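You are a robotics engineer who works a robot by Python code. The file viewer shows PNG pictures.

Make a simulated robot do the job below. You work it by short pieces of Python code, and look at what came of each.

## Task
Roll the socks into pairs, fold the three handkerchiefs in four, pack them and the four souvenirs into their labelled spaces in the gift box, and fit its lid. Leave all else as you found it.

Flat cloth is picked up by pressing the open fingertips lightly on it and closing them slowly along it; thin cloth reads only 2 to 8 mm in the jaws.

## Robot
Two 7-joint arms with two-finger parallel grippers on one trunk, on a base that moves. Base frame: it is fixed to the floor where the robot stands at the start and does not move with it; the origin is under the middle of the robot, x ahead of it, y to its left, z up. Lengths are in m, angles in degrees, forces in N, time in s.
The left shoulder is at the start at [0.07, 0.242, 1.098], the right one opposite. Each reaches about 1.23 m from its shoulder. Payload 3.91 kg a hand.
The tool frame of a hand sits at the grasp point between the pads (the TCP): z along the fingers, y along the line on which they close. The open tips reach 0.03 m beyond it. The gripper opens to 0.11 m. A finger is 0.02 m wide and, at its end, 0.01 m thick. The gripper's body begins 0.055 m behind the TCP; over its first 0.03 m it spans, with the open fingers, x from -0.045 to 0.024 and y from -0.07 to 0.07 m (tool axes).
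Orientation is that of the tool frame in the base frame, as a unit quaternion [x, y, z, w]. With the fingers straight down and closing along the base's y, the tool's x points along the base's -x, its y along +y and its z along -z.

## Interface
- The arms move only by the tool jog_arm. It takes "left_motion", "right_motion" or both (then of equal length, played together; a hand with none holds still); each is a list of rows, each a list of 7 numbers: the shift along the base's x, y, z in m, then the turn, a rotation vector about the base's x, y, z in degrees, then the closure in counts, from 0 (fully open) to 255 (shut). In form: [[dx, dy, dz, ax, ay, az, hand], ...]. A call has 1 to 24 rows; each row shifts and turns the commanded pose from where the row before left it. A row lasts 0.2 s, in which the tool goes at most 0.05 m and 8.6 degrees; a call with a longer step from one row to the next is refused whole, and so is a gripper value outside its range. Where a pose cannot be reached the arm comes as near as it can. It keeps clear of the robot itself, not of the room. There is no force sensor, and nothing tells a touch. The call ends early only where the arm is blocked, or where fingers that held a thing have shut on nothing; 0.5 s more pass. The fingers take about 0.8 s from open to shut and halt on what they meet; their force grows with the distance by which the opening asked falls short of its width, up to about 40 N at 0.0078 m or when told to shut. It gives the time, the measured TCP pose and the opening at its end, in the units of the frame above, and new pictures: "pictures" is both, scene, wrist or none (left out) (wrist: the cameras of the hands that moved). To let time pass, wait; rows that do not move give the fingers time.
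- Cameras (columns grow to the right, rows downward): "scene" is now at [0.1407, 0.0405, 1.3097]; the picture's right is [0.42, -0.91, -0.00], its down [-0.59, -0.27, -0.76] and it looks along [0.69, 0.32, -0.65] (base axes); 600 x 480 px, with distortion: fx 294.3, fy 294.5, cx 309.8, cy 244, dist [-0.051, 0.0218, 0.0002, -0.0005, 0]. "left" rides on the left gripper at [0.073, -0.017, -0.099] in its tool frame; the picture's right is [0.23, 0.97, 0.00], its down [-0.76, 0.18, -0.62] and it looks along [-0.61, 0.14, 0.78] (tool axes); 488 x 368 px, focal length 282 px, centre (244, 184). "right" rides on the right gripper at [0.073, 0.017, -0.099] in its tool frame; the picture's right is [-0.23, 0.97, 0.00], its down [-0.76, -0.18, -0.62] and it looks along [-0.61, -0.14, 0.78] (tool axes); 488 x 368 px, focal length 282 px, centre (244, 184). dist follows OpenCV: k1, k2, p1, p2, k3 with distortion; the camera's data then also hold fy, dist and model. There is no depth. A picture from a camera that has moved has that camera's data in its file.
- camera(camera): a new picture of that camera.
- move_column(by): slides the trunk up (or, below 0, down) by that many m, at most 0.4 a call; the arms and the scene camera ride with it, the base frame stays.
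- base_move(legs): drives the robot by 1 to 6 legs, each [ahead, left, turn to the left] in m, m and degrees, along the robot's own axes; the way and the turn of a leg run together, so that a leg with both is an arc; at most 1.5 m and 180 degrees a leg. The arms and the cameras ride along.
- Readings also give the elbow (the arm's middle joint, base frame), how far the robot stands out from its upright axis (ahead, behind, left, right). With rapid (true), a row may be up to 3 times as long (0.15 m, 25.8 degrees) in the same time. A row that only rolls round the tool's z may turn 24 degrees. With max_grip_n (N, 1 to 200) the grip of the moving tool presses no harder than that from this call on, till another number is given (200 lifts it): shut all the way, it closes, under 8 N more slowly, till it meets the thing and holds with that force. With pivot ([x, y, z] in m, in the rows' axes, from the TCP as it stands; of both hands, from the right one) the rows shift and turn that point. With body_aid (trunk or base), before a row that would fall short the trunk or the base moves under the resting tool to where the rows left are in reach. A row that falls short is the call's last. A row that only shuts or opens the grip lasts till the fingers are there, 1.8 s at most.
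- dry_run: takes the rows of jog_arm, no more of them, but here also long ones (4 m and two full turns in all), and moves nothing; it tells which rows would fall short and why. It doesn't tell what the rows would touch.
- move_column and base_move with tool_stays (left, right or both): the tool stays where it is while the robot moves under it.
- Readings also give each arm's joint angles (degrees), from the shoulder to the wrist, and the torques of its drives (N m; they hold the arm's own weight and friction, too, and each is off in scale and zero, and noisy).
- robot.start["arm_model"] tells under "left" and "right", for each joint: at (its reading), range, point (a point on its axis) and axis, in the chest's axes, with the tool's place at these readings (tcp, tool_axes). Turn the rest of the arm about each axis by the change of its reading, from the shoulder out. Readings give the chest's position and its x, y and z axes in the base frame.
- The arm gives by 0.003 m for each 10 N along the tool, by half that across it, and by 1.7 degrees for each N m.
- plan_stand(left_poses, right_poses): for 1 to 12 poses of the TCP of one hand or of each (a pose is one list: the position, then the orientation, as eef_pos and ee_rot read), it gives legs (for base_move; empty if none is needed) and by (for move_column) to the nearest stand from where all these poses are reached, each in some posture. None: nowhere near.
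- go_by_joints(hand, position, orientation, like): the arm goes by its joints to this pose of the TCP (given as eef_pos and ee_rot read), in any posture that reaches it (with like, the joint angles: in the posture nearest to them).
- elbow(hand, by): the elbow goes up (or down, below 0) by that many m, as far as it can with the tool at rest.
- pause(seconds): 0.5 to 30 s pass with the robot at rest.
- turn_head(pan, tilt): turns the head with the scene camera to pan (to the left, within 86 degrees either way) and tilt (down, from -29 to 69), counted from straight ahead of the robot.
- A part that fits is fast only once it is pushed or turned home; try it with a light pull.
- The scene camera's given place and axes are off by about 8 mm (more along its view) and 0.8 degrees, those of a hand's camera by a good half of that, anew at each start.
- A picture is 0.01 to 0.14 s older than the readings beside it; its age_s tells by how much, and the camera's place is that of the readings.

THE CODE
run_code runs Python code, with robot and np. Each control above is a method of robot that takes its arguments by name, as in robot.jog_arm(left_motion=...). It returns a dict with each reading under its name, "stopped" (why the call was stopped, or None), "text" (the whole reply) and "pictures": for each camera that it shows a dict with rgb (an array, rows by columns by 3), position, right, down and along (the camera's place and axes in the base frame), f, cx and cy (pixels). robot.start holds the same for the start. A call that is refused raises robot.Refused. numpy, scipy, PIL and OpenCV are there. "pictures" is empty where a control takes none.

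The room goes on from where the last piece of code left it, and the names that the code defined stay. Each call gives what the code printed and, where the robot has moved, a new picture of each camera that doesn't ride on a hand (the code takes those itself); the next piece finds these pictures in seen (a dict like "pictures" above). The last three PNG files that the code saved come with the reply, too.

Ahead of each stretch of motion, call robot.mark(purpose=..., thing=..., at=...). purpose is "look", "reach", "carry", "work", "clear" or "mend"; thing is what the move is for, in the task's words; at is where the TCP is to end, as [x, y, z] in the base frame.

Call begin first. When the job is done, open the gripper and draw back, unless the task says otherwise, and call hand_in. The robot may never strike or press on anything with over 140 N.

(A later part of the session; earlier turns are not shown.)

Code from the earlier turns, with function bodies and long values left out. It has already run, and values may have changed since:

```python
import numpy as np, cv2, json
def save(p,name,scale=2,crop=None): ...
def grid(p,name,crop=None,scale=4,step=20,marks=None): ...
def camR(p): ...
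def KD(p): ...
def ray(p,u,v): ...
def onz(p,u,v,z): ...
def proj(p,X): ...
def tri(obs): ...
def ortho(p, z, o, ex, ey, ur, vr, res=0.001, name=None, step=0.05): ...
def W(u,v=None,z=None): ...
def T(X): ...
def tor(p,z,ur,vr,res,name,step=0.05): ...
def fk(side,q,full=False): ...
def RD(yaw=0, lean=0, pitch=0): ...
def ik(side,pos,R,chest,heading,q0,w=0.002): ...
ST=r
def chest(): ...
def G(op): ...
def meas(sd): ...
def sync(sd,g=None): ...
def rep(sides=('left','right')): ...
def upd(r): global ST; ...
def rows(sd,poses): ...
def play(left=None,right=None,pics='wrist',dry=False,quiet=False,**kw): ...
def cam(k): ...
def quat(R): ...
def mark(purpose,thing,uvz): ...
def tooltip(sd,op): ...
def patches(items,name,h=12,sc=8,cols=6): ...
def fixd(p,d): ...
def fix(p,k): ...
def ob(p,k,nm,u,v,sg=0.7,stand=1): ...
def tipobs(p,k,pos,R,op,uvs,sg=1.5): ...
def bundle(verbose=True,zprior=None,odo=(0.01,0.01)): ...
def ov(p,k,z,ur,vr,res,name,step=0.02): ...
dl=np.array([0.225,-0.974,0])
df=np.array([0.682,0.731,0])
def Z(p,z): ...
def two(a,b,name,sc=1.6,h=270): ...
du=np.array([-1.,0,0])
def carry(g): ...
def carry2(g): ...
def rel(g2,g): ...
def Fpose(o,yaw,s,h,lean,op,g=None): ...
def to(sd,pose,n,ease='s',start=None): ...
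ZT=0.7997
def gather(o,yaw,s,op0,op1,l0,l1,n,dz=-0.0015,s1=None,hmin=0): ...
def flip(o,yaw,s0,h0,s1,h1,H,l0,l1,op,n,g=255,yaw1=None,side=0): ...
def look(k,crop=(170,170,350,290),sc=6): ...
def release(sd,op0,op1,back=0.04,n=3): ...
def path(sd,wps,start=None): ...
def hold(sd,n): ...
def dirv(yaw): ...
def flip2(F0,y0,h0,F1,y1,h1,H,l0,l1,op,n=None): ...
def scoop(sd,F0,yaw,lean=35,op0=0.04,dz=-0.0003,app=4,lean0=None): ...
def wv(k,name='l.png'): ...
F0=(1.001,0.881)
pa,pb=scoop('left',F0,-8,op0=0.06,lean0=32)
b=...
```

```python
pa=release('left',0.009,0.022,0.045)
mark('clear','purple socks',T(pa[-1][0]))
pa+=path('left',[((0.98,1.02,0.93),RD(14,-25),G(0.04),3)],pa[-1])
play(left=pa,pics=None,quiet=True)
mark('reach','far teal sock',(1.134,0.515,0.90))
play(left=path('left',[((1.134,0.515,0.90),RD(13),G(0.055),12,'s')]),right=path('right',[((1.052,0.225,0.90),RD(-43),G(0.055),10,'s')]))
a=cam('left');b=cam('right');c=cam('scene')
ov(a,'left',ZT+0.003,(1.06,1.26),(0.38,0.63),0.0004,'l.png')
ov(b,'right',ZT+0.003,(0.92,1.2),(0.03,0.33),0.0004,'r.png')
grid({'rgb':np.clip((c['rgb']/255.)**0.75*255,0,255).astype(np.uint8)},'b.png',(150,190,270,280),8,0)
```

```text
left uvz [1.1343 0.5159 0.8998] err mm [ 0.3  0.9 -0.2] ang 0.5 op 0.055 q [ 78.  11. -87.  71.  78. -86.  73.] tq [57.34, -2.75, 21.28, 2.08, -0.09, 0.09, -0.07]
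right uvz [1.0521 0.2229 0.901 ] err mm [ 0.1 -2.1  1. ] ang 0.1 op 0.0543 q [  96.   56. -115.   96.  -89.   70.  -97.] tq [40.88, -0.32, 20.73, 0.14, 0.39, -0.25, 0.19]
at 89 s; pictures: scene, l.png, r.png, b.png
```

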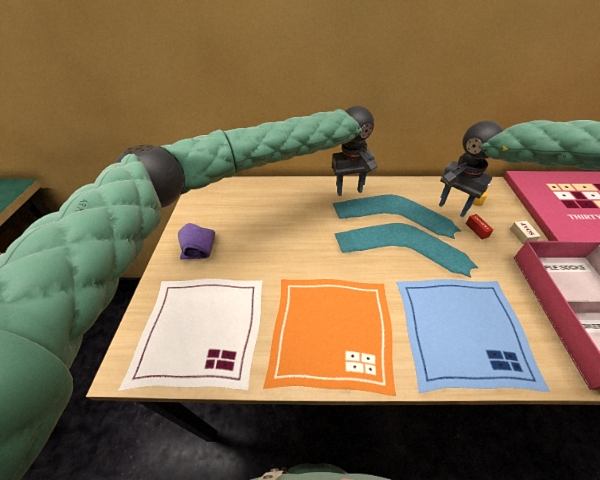

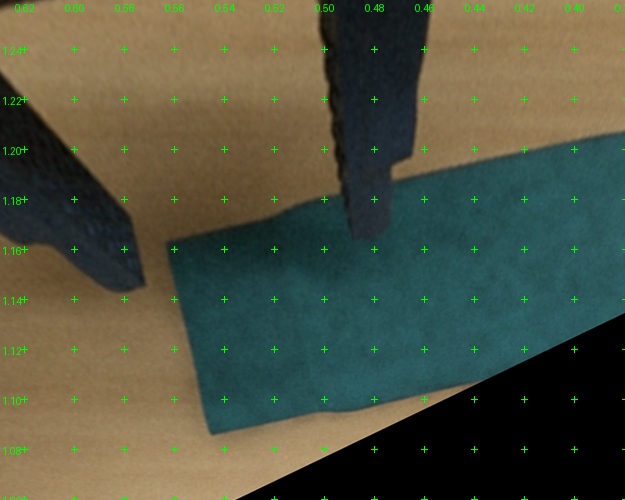

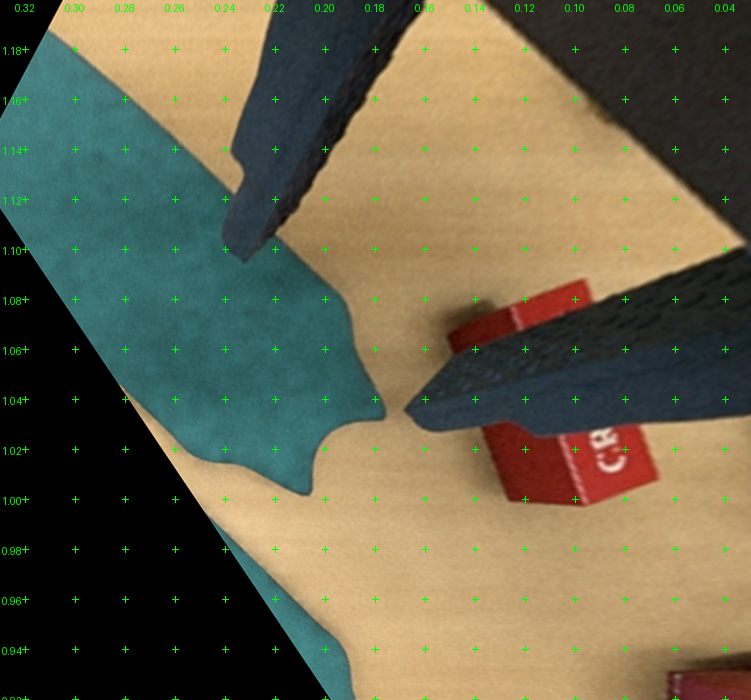

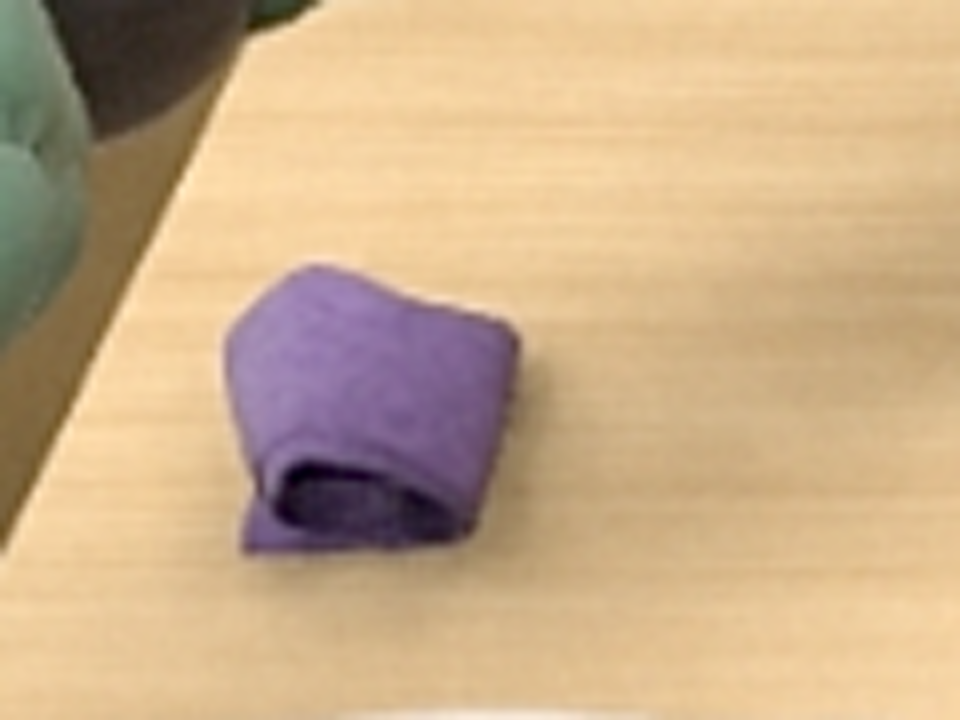

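```python
gl=np.array([1.1245,0.554,0])+0.038*dl; gr=np.array([1.025,0.198,0])+0.038*df
gl2=gl+0.02*dl; gr2=gr+0.02*df
mark('reach','far teal sock',Z(gl,0.8305))
play(left=path('left',[(Z(gl,0.838),None,None,3),(Z(gl,0.8303),None,None,2,'o')]),right=path('right',[(Z(gr,0.838),None,None,3),(Z(gr,0.8298),None,None,2,'o')]),pics=None)
mark('work','far teal sock',Z(gl2,0.8305))
play(left=path('left',[(Z(gl2,0.8304),None,G(0.014),7),(None,None,255,2)]),right=path('right',[(Z(gr2,0.8299),None,G(0.014),7),(None,None,255,2)]))
if ST['left_opening']>0.0025 and ST['right_opening']>0.0025:
    mark('carry','far teal sock',Z(gl2+0.140*du,0.841))
    def carry(g): return [(Z(g+0.005*du,0.861),None,None,2,'i'),(Z(g+0.03*du,0.90),None,None,2),(Z(g+0.075*du,0.905),None,None,2),(Z(g+0.10*du,0.876),None,None,2),(Z(g+0.125*du,0.851),None,None,2),(Z(g+0.140*du,0.840),None,None,2,'o')]
    play(left=path('left',carry(gl2)),right=path('right',carry(gr2)))
a=cam('left');b=cam('right');two(a,b,'a.png'); c=cam('scene'); grid(c,'b.png',(310,150,510,290),6,0)
```

```text
left uvz [1.1334 0.5171 0.8328] err mm [0.3 0.1 2.5] ang 0.5 op 0.055 q [ 74.  10. -88.  68.  76. -83.  71.] tq [53.33, -2.62, 17.57, 2.15, 0.11, 0.04, -0.09]
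right uvz [1.0509 0.2238 0.8323] err mm [-0.1 -2.   2.5] ang 0.2 op 0.0543 q [  92.   54. -117.   93.  -91.   64.  -97.] tq [38.53, 2.01, 17.23, -0.5, 0.24, -0.28, 0.27]
left uvz [1.1383 0.4978 0.8329] err mm [0.7 0.3 2.5] ang 0.4 op 0.0039 q [ 74.   7. -88.  65.  75. -83.  71.] tq [53.37, -2.07, 16.9, 1.27, -0.39, 0.08, -0.08]
right uvz [1.0647 0.2389 0.8324] err mm [ 0.2 -1.5  2.5] ang 0.4 op 0.0036 q [  92.   52. -116.   92.  -90.   65.  -97.] tq [39.31, 0.44, 17.37, 0.54, 0.32, -0.41, 0.33]
left uvz [0.9984 0.4974 0.8399] err mm [ 0.8 -0.1 -0.1] ang 0.4 op 0.0039 q [ 73.  15. -90.  89.  73. -85.  88.] tq [52.12, -2.87, 22.77, 3.01, 0.14, -0.01, -0.12]
right uvz [0.9244 0.2386 0.841 ] err mm [-0.1 -1.8  1. ] ang 0.4 op 0.0036 q [  94.   63. -119.  112.  -99.   65.  -86.] tq [33.35, -0.06, 18.04, 2.11, 0.32, -0.17, 0.35]
at 96 s; pictures: scene, a.png, b.png
```

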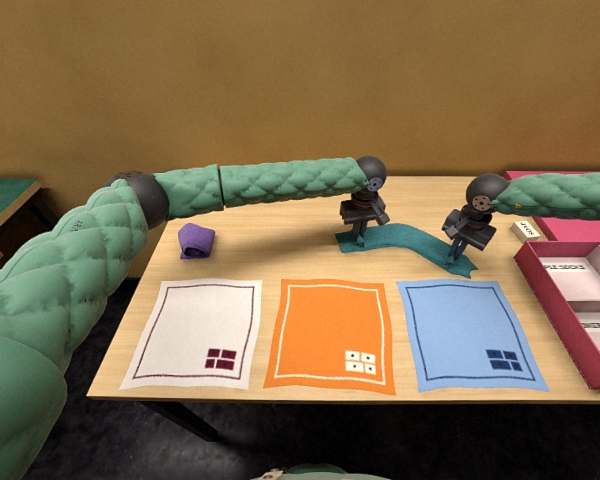

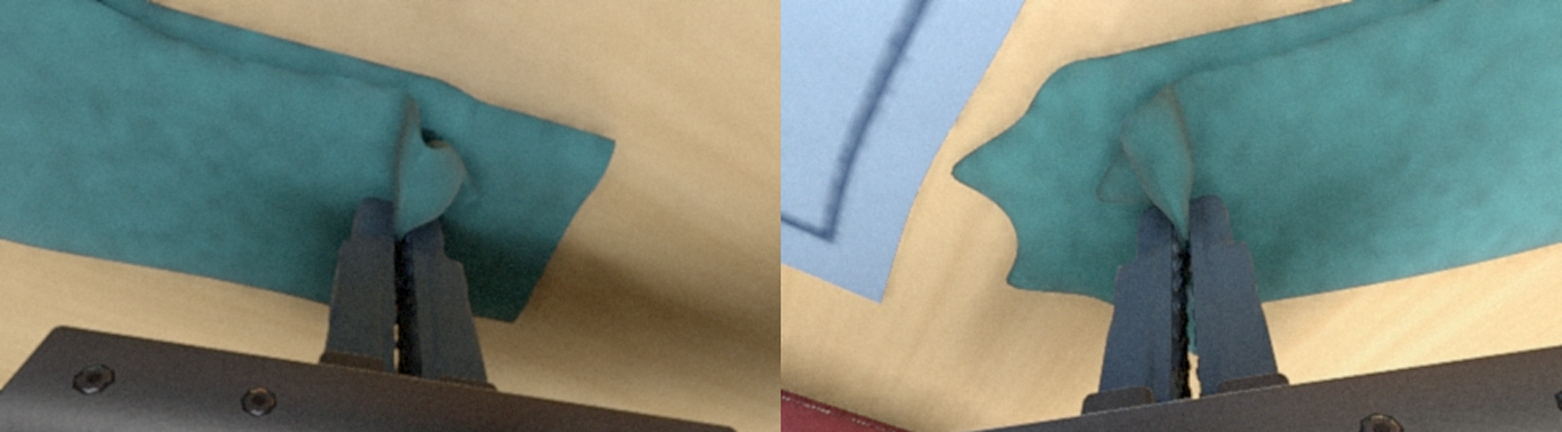

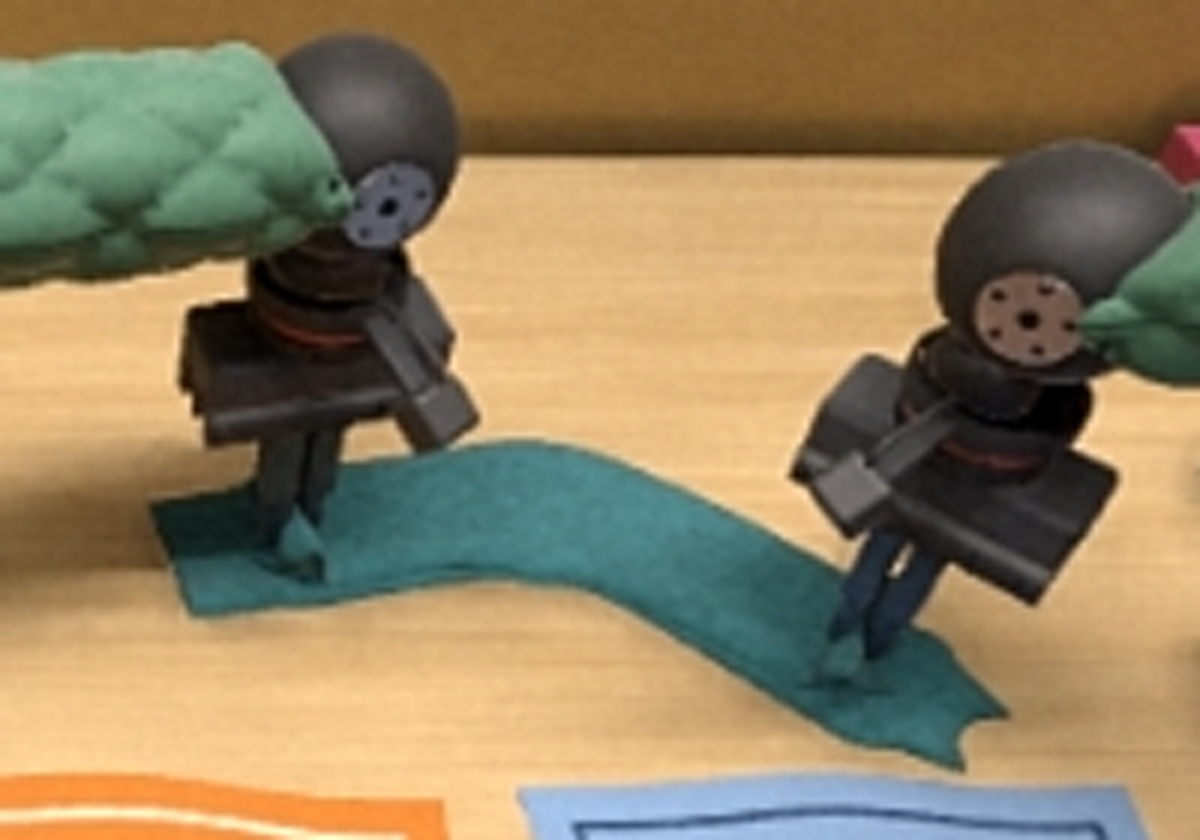

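```python
mark('clear','far teal sock',Z(gr+0.143*du,0.87))
def rel(g2,g): return [(Z(g2+0.143*du,0.834),None,None,2),(Z(g+0.143*du,0.834),None,G(0.055),5),(None,None,None,1),(Z(g+0.143*du,0.87),None,None,2)]
o2=(0.885,0.198)
pL=path('left',rel(gl2,gl)+[((1.0,0.80,0.98),RD(0),None,8,'s')])
pR=path('right',rel(gr2,gr)); pR+=to('right',Fpose(o2,-43,0.068,0.045,8,0.075),2,'l',pR[-1])
play(left=pL,right=pR)
b,c=look('right',(320,170,500,290))
```

```text
left uvz [1.0002 0.8005 0.9801] err mm [0.2 0.5 0.1] ang 0.5 op 0.0549 q [ 80.  45. -85. 107.  83. -90.  61.] tq [47.21, 0.71, 23.11, 0.92, -0.04, -0.01, -0.06]
right uvz [0.9031 0.2157 0.8701] err mm [-0.1 -1.8  0.9] ang 0.1 op 0.0752 q [  95.   71. -118.  116.  -99.   60.  -90.] tq [28.23, -0.08, 17.81, 2.66, 0.42, -0.3, 0.17]
at 100 s; pictures: scene, a.png, b.png
```

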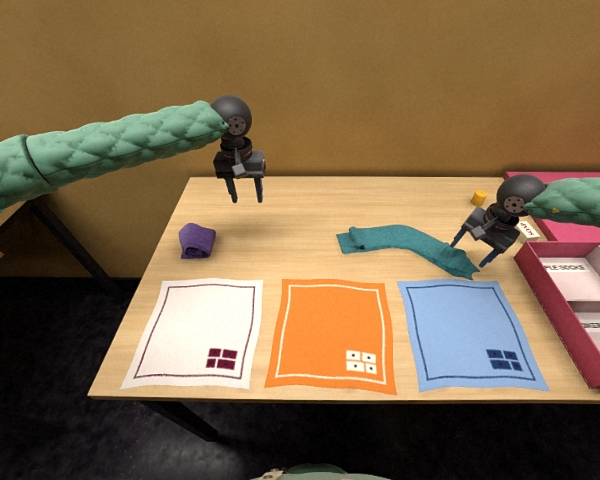

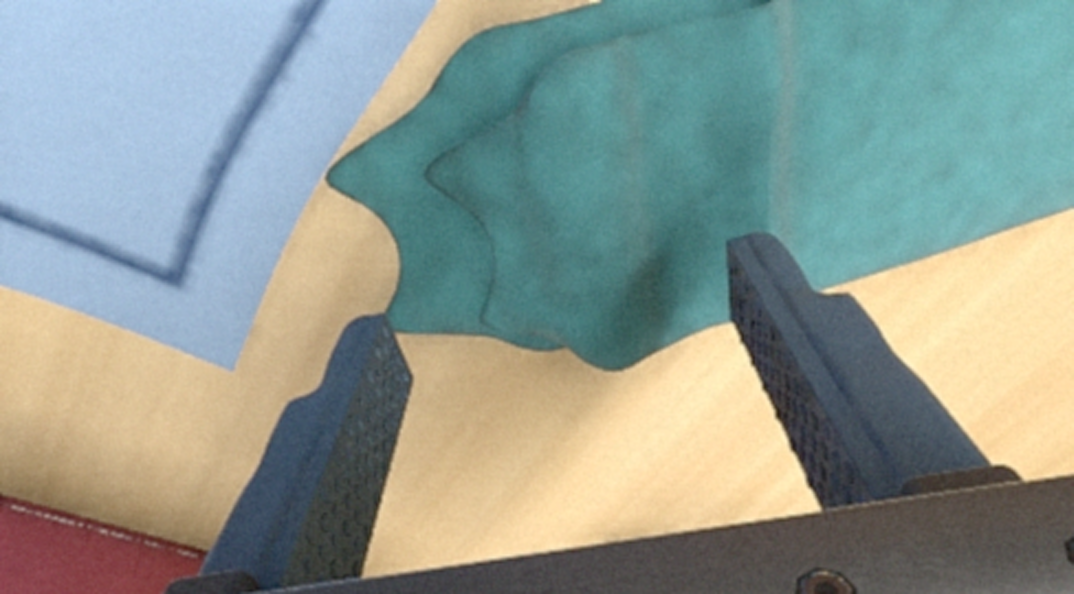

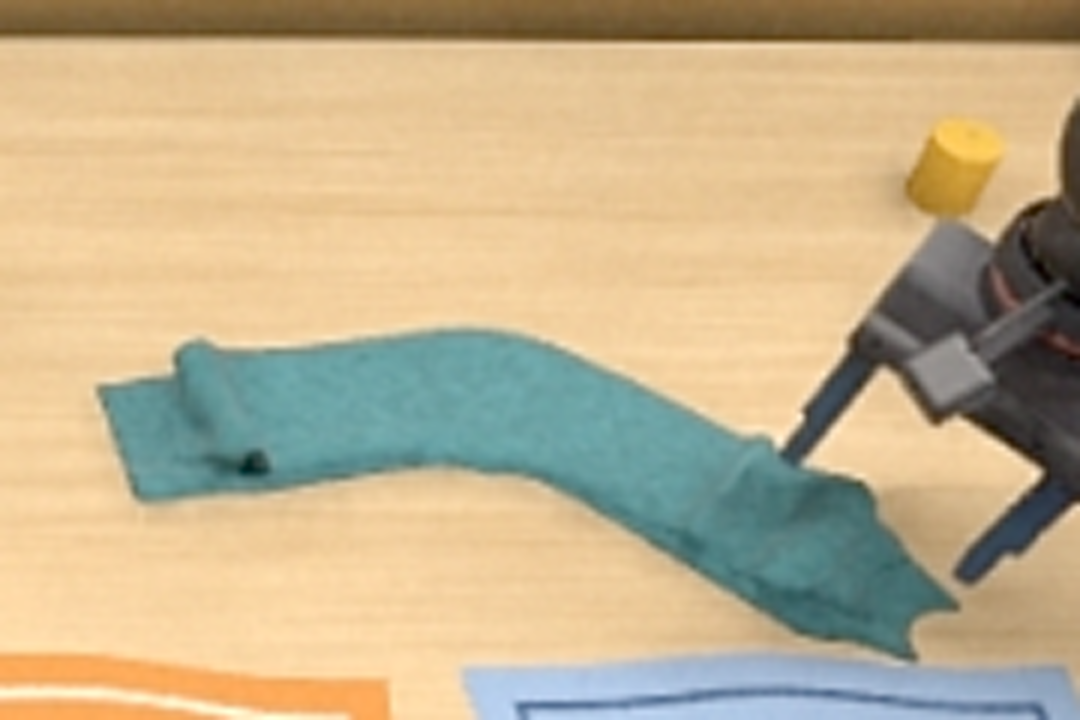

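```python
ov(b,'right',ZT+0.002,(0.80,1.04),(0.10,0.36),0.0003,'r.png')
```

```text
at 100 s; pictures: r.png
```

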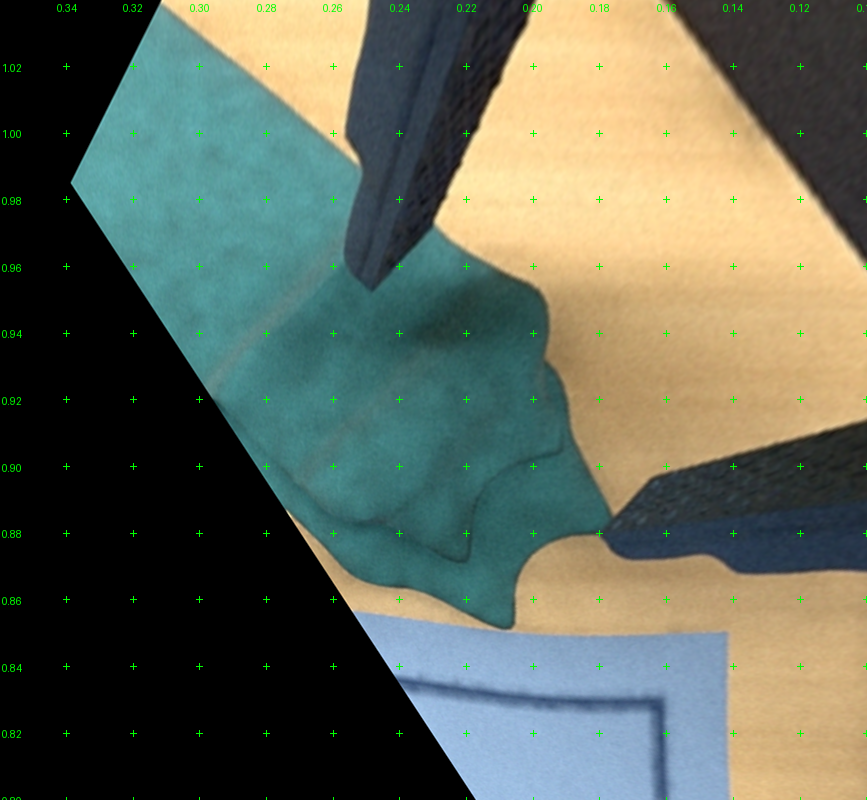

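```python
o2=(0.875,0.199)
mark('reach','teal socks',T(Fpose(o2,-43,0.068,0.007,5.5,0.072)[0]))
pa=to('right',Fpose(o2,-43,0.068,0.082*np.sin(np.radians(5.5))-0.001,5.5,0.072),4,'o')
play(right=pa,pics=None)
pa=gather(o2,-43,0.068,0.072,0.016,5.5,15,9,dz=-0.001)
pe=Fpose(o2,-43,0.068,0.0045,16,0.010,255); pa+=[pe,pe]
mark('work','teal socks',T(pe[0]))
play(right=pa)
wv('right')
pc=flip(o2,-43,0.068,0.006,0.125,0.020,0.026,16,-48,0.010,9)
play(right=pc,dry=True)
```

```text
right uvz [0.8952 0.2181 0.8349] err mm [ 0.2 -2.3  1.9] ang 0.2 op 0.0721 q [  94.   69. -120.  115. -101.   60.  -88.] tq [25.02, 1.35, 18.28, 3.02, 0.47, -0.13, 0.25]
right uvz [0.9132 0.2378 0.8328] err mm [ 0.7 -1.4  1.1] ang 0.2 op 0.0091 q [  91.   70. -118.  115. -103.   50.  -88.] tq [27.64, 3.38, 16.74, 3.1, 0.4, -0.37, 0.2]
every row is in reach
at 105 s; pictures: scene, l.png
```

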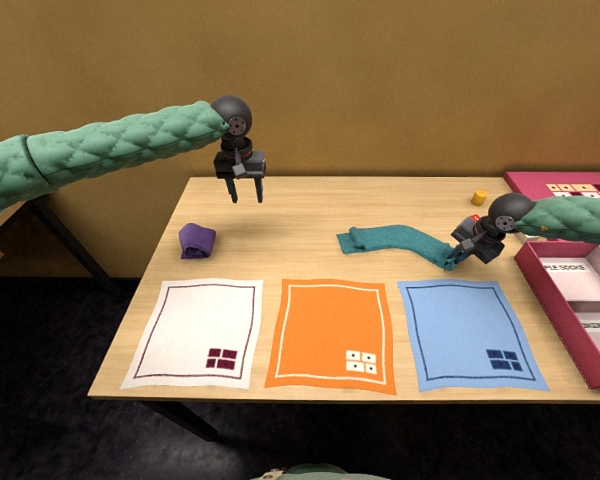

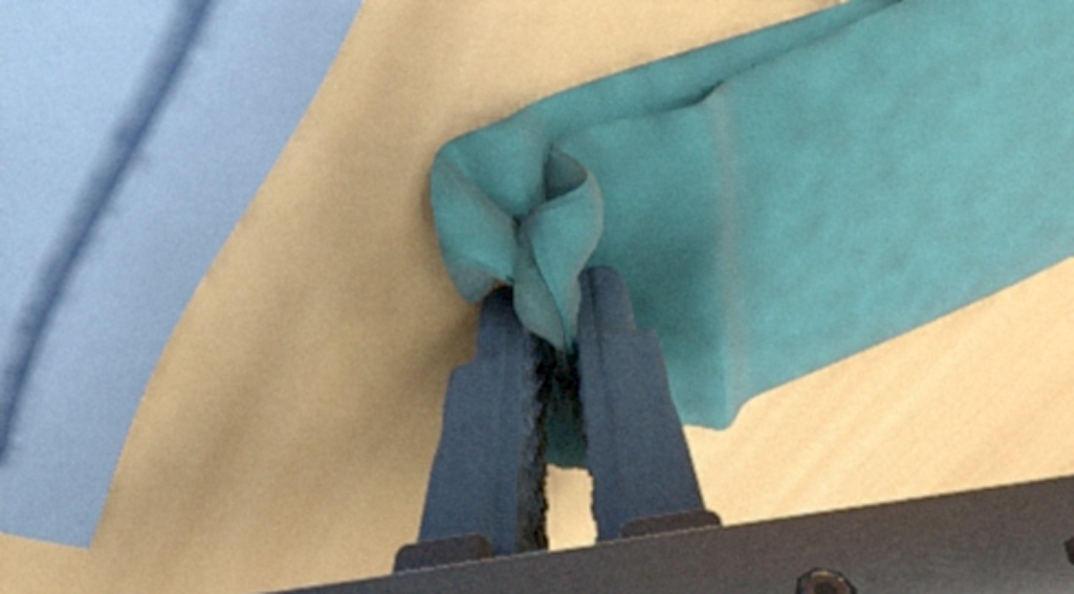

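```python
mark('work','teal socks',T(pc[-1][0]))
play(right=pc); wv('right')
pa=release('right',0.008,0.017,0.04)
mark('clear','teal socks',T(pa[-1][0]))
pa+=to('right',Fpose(o2,-43,0.125,0.075,8,0.04),7,'l',pa[-1])
play(right=pa)
b,c=look('right',(320,170,500,290))
ov(b,'right',ZT+0.012,(0.87,1.10),(0.19,0.43),0.0003,'l.png')
```

```text
right uvz [0.9731 0.3034 0.8449] err mm [-0.  -0.9  1.4] ang 0.3 op 0.0064 q [  94.   35. -127.   90.  -81.  103.  -84.] tq [47.47, 0.82, 16.15, -0.42, 0.27, 0.6, 0.23]
right uvz [0.9439 0.2716 0.9027] err mm [-0.  -1.3  1.1] ang 0.2 op 0.0398 q [  96.   64. -114.  114.  -96.   63.  -86.] tq [33.55, -1.75, 19.34, 1.74, 0.34, -0.33, 0.27]
at 110 s; pictures: scene, a.png, b.png, l.png
```

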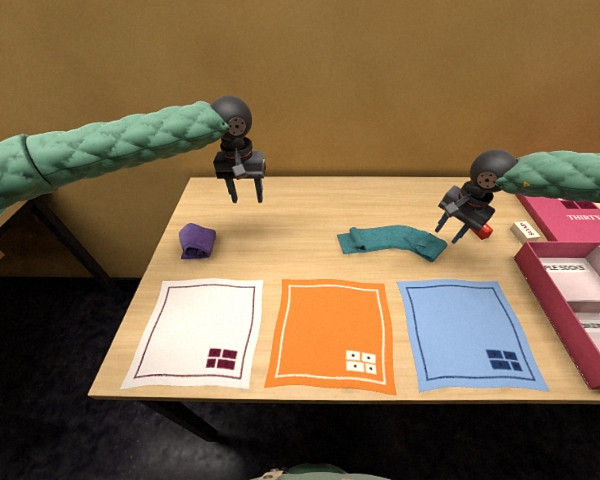

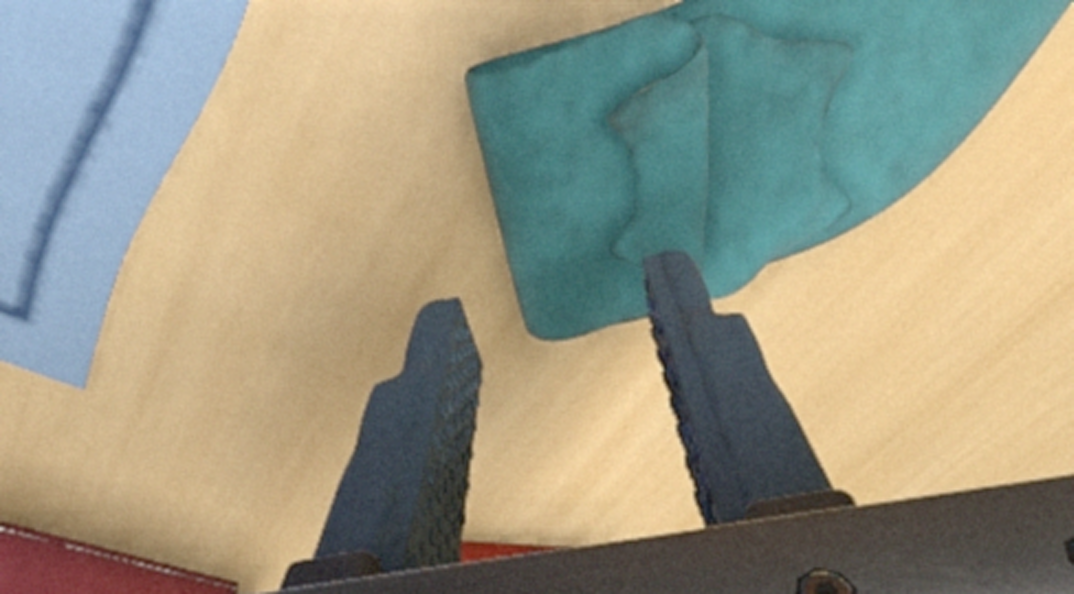

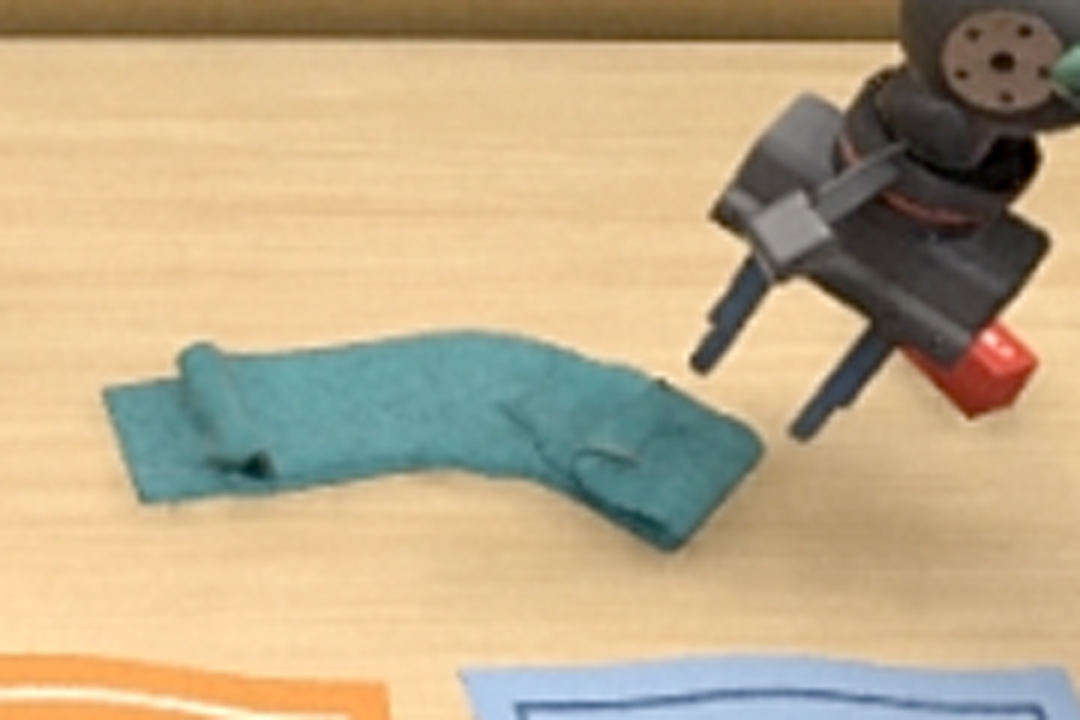

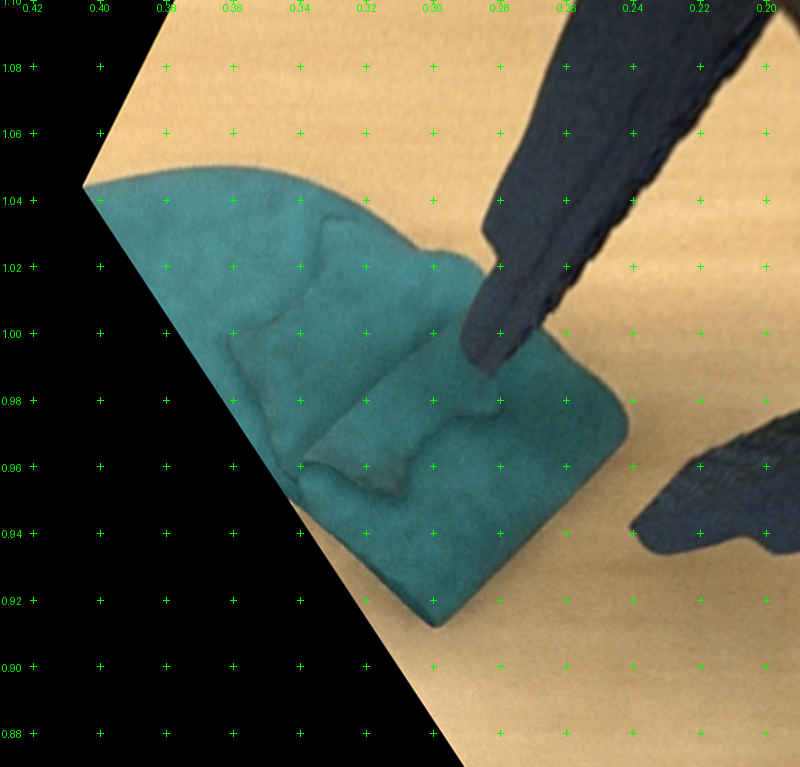

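```python
F0=(0.9605,0.290)
pa,pb=scoop('right',F0,-43,op0=0.042,dz=-0.001)
mark('reach','teal socks',T(pa[-1][0]))
play(right=pa+pb)
wv('right')
pc=flip2(F0,-43,0.013,(1.002,0.346),-27,0.019,0.034,35,-48,0.010)
play(right=pc,dry=True)
```

```text
right uvz [0.9454 0.2714 0.8343] err mm [ 0.5 -1.8  1.3] ang 0.2 op 0.0059 q [  86.   70. -115.  114. -105.   30.  -88.] tq [27.03, 5.77, 16.03, 3.47, 0.53, -0.4, 0.27]
every row is in reach
at 113 s; pictures: scene, l.png
```

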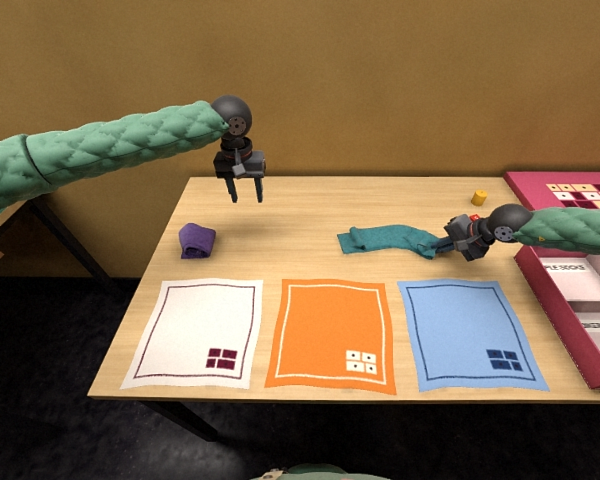

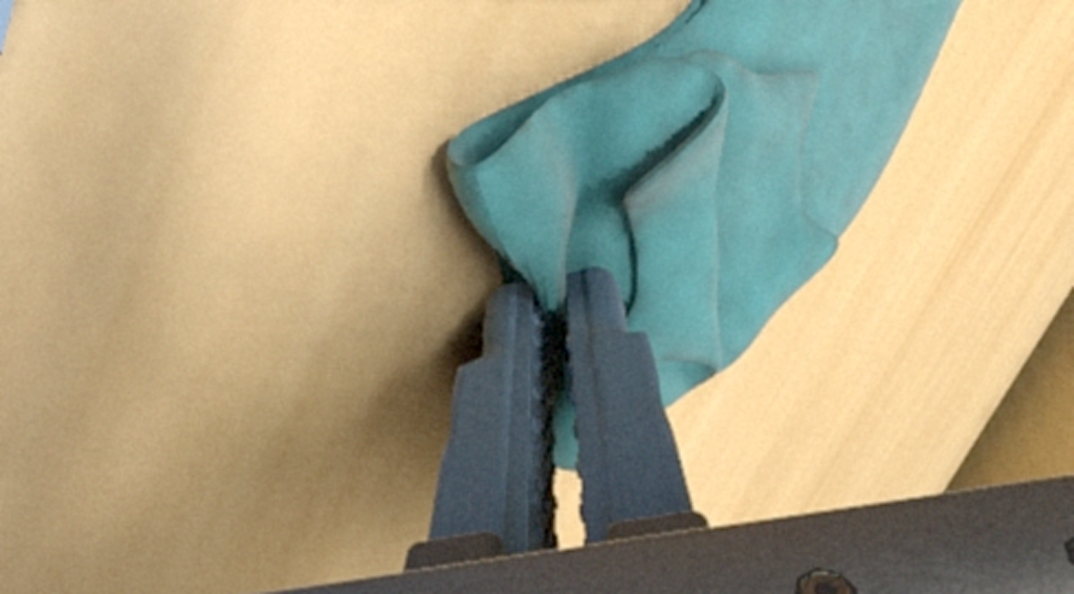

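```python
pc=flip2(F0,-43,0.013,(1.002,0.346),-27,0.019,0.042,35,-48,0.008)
mark('work','teal socks',T(pc[-1][0]))
play(right=pc); wv('right','r.png')
pa=release('right',0.007,0.016,0.04)
mark('clear','teal socks',T(pa[-1][0]))
pa+=to('right',Fpose((0.997,0.343),-30,0,0.08,5,0.045),7,'l',pa[-1])
play(right=pa)
b=wv('right','a.png')
ov(b,'right',ZT+0.014,(0.90,1.12),(0.25,0.49),0.0003,'l.png')
```

```text
right uvz [1.011  0.3618 0.8418] err mm [ 0.1 -1.7  0.1] ang 0.2 op 0.005 q [  95.   27. -128.   88.  -88.  102.  -94.] tq [50.38, 2.0, 14.91, 0.44, 0.15, 0.36, 0.33]
right uvz [0.9837 0.3199 0.9089] err mm [-0.7 -1.4  1.3] ang 0.2 op 0.0444 q [  98.   56. -116.  109.  -92.   65.  -97.] tq [38.56, -2.55, 19.56, 0.44, 0.44, -0.12, 0.16]
at 120 s; pictures: scene, r.png, a.png, l.png
```

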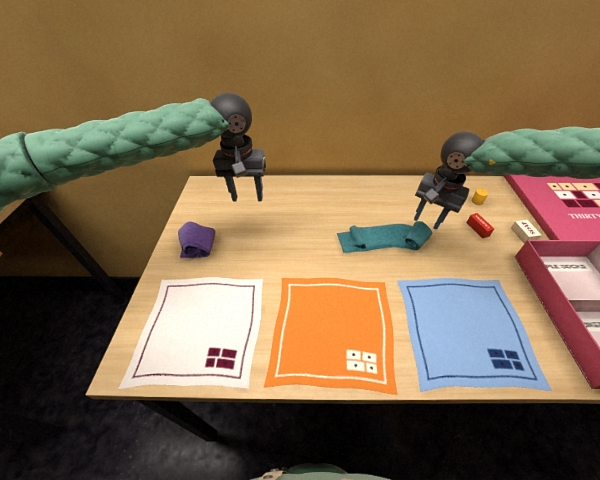

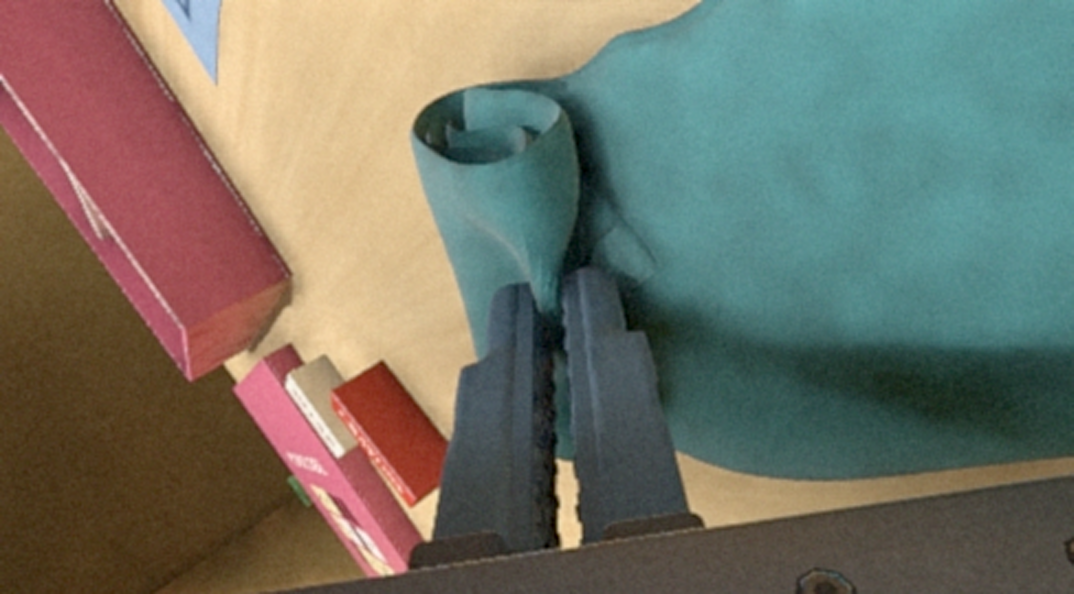

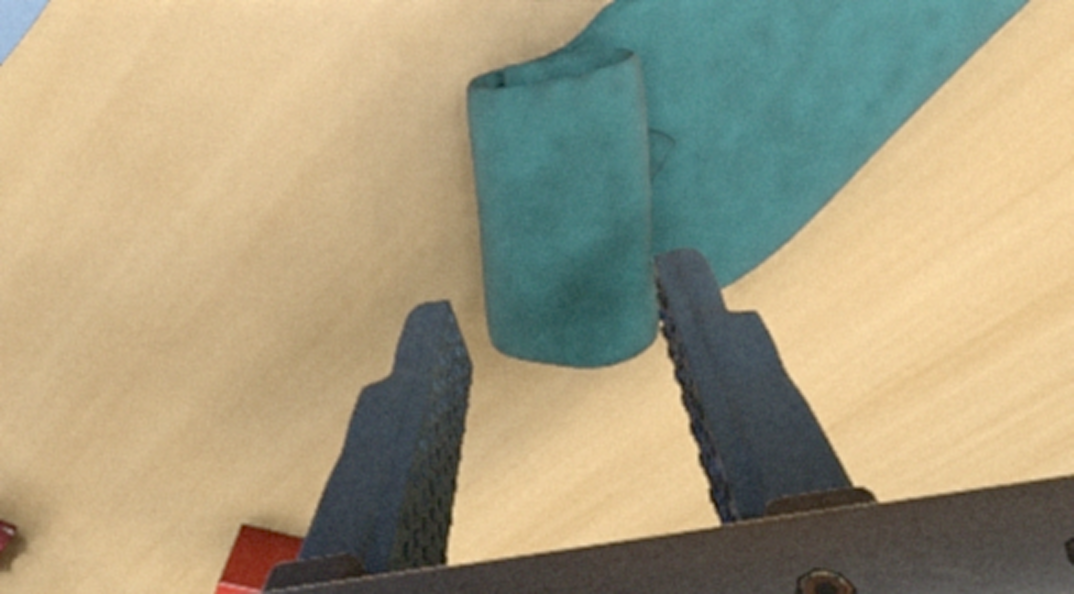

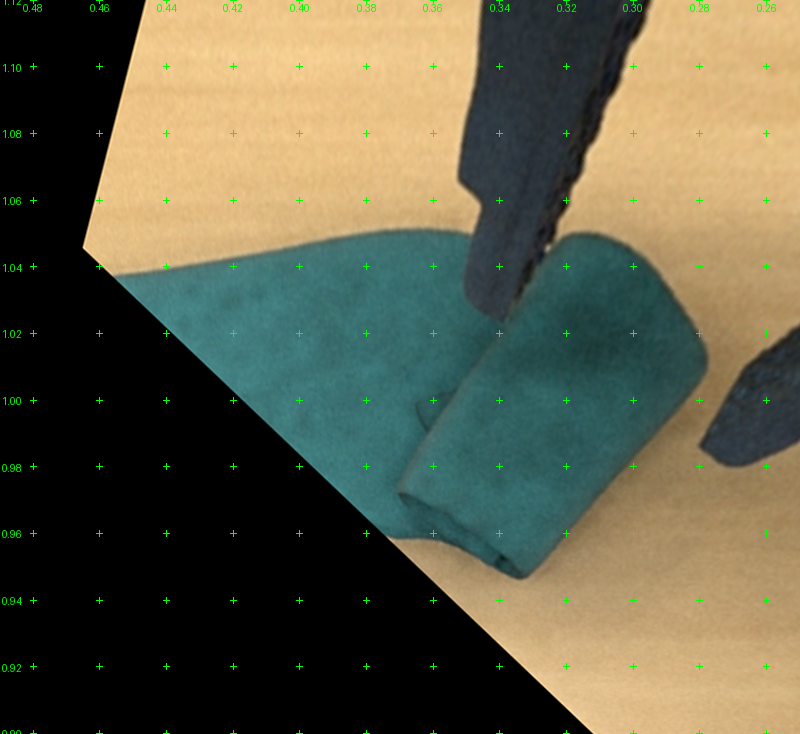

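```python
def turn(sd,thing,F0,y0,F1,y1,op0,H,hover,lean1=-48,lean0=None,h1=0.019,n=None):
    pa,pb=scoop(sd,F0,y0,op0=op0,dz=-0.001 if sd=='right' else -0.0003,lean0=lean0)
    mark('reach',thing,T(pa[-1][0]))
    play(**{sd:pa+pb})
    w1=cam(sd)
    if ST[sd+'_opening']<0.0035: print('thin grip'); wv(sd); return
    pc=flip2(F0,y0,0.013,F1,y1,h1,H,35,lean1,0.008,n)
    r=robot.dry_run(**{sd+'_motion':rows(sd,pc)})
    if 'every row' not in r['text']: print(r['text']); wv(sd); return
    mark('work',thing,T(pc[-1][0]))
    play(**{sd:pc}); w2=cam(sd); two(w1,w2,'r.png')
    if hover is None: return
    pa=release(sd,0.007,0.017,0.04)
    mark('clear',thing,T(pa[-1][0]))
    pa+=to(sd,hover,7,'l',pa[-1])
    play(**{sd:pa})
    return wv(sd,'a.png')
b=turn('right','teal socks',(0.996,0.326),-38,(1.011,0.388),-3,0.044,0.040,Fpose((1.008,0.38),-10,0,0.085,5,0.05))
ov(b,'right',ZT+0.014,(0.90,1.12),(0.29,0.56),0.0003,'l.png')
```

```text
right uvz [0.9819 0.3058 0.8368] err mm [ 0.  -2.1  3.8] ang 0.3 op 0.0109 q [  86.   65. -113.  110.  -98.   30.  -96.] tq [29.16, 5.48, 14.98, 1.96, 0.28, 0.1, 0.26]
right uvz [1.0114 0.408  0.8444] err mm [-0.7  0.4  2.7] ang 0.3 op 0.0073 q [  98.   23. -132.   96.  -99.   97. -104.] tq [48.32, 1.68, 14.51, -1.35, 0.16, 0.24, 0.23]
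right uvz [1.0028 0.3515 0.9134] err mm [-0.4 -1.4  1. ] ang 0.2 op 0.0504 q [  98.   52. -116.  106.  -88.   65. -117.] tq [41.45, -1.04, 19.51, 1.36, 0.3, -0.22, 0.28]
at 128 s; pictures: scene, r.png, a.png, l.png
```

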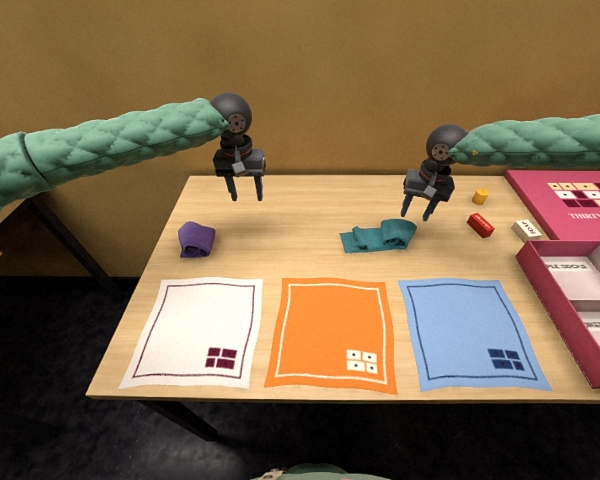

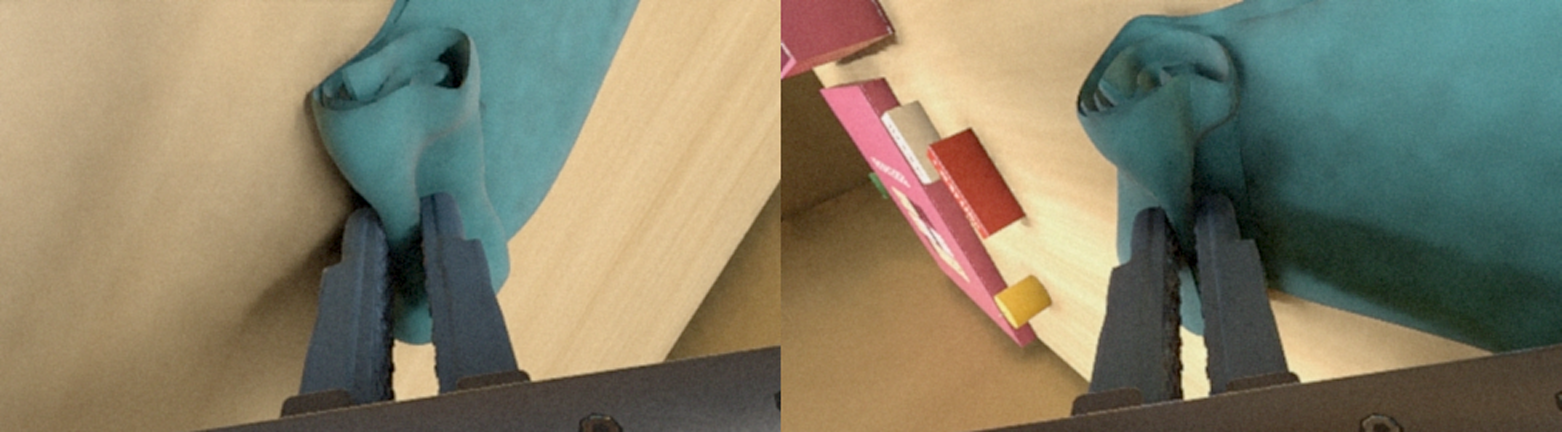

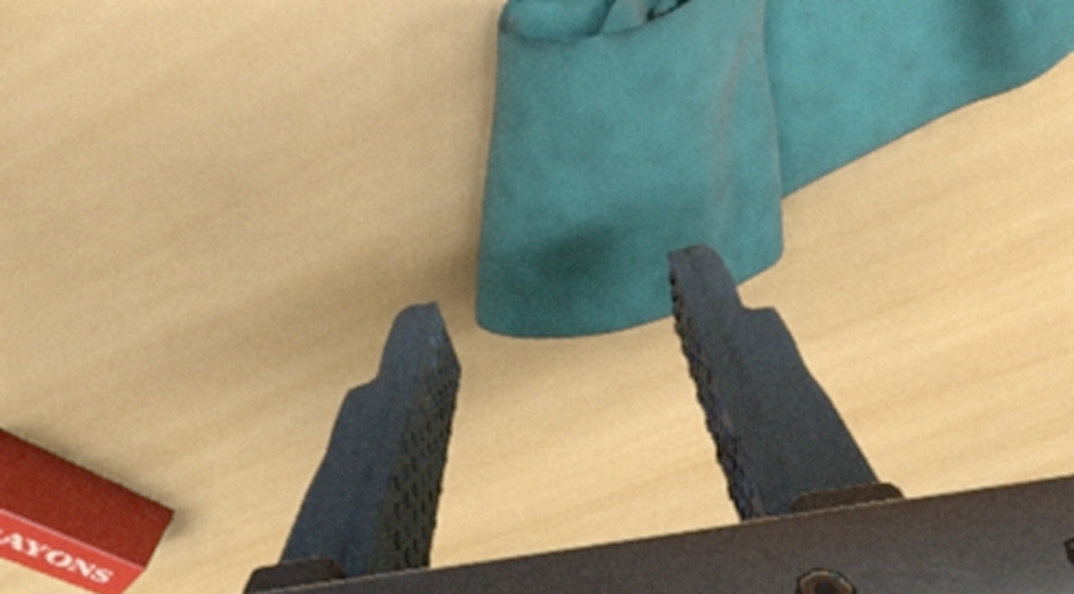

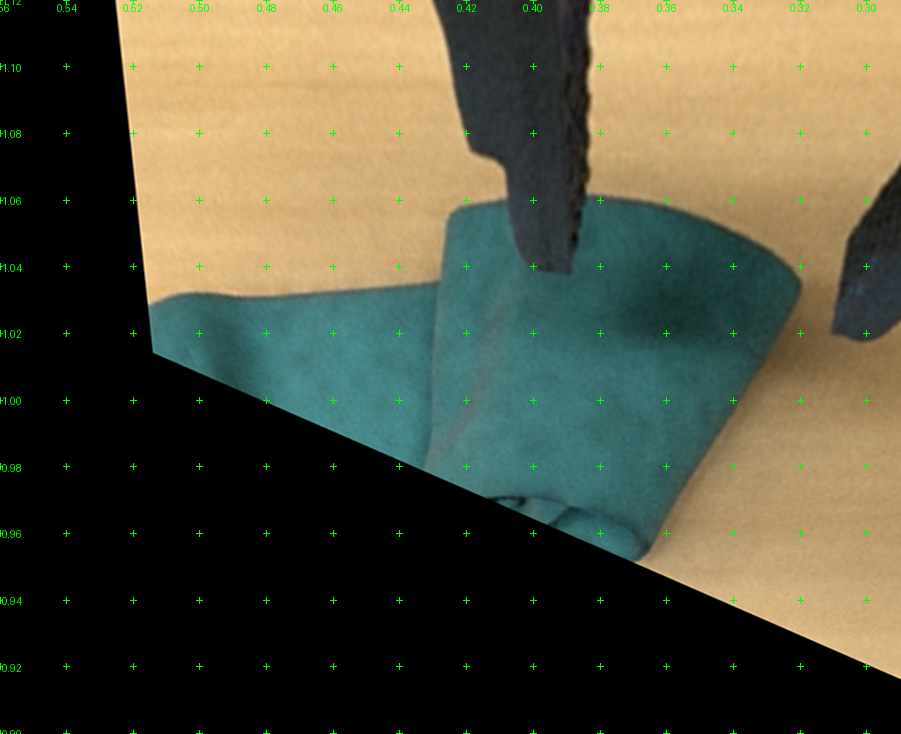

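```python
b=turn('right','teal socks',(1.016,0.372),-24,(1.002,0.450),13,0.056,0.044,Fpose((1.0,0.445),5,0,0.09,5,0.055),lean0=33,h1=0.021)
if b: ov(b,'right',ZT+0.016,(0.90,1.12),(0.33,0.60),0.0003,'l.png')
```

```text
right uvz [1.0064 0.35   0.8348] err mm [-0.3 -1.   1.8] ang 0.1 op 0.0105 q [  84.   59. -110.  105.  -83.   34. -119.] tq [34.55, 6.39, 16.71, 3.46, 0.3, -0.33, 0.18]
right uvz [0.9975 0.47   0.8466] err mm [-0.1  0.9  2.9] ang 0.4 op 0.0076 q [  98.   19. -130.  100. -108.   96. -109.] tq [47.15, 3.19, 14.81, 0.8, 0.22, 0.26, 0.25]
right uvz [1.002  0.4139 0.9177] err mm [-0.6 -1.2  0.5] ang 0.3 op 0.0547 q [  96.   47. -112.  106.  -89.   67. -127.] tq [42.43, 0.19, 18.97, 0.78, 0.3, -0.26, 0.27]
at 138 s; pictures: scene, r.png, a.png, l.png
```

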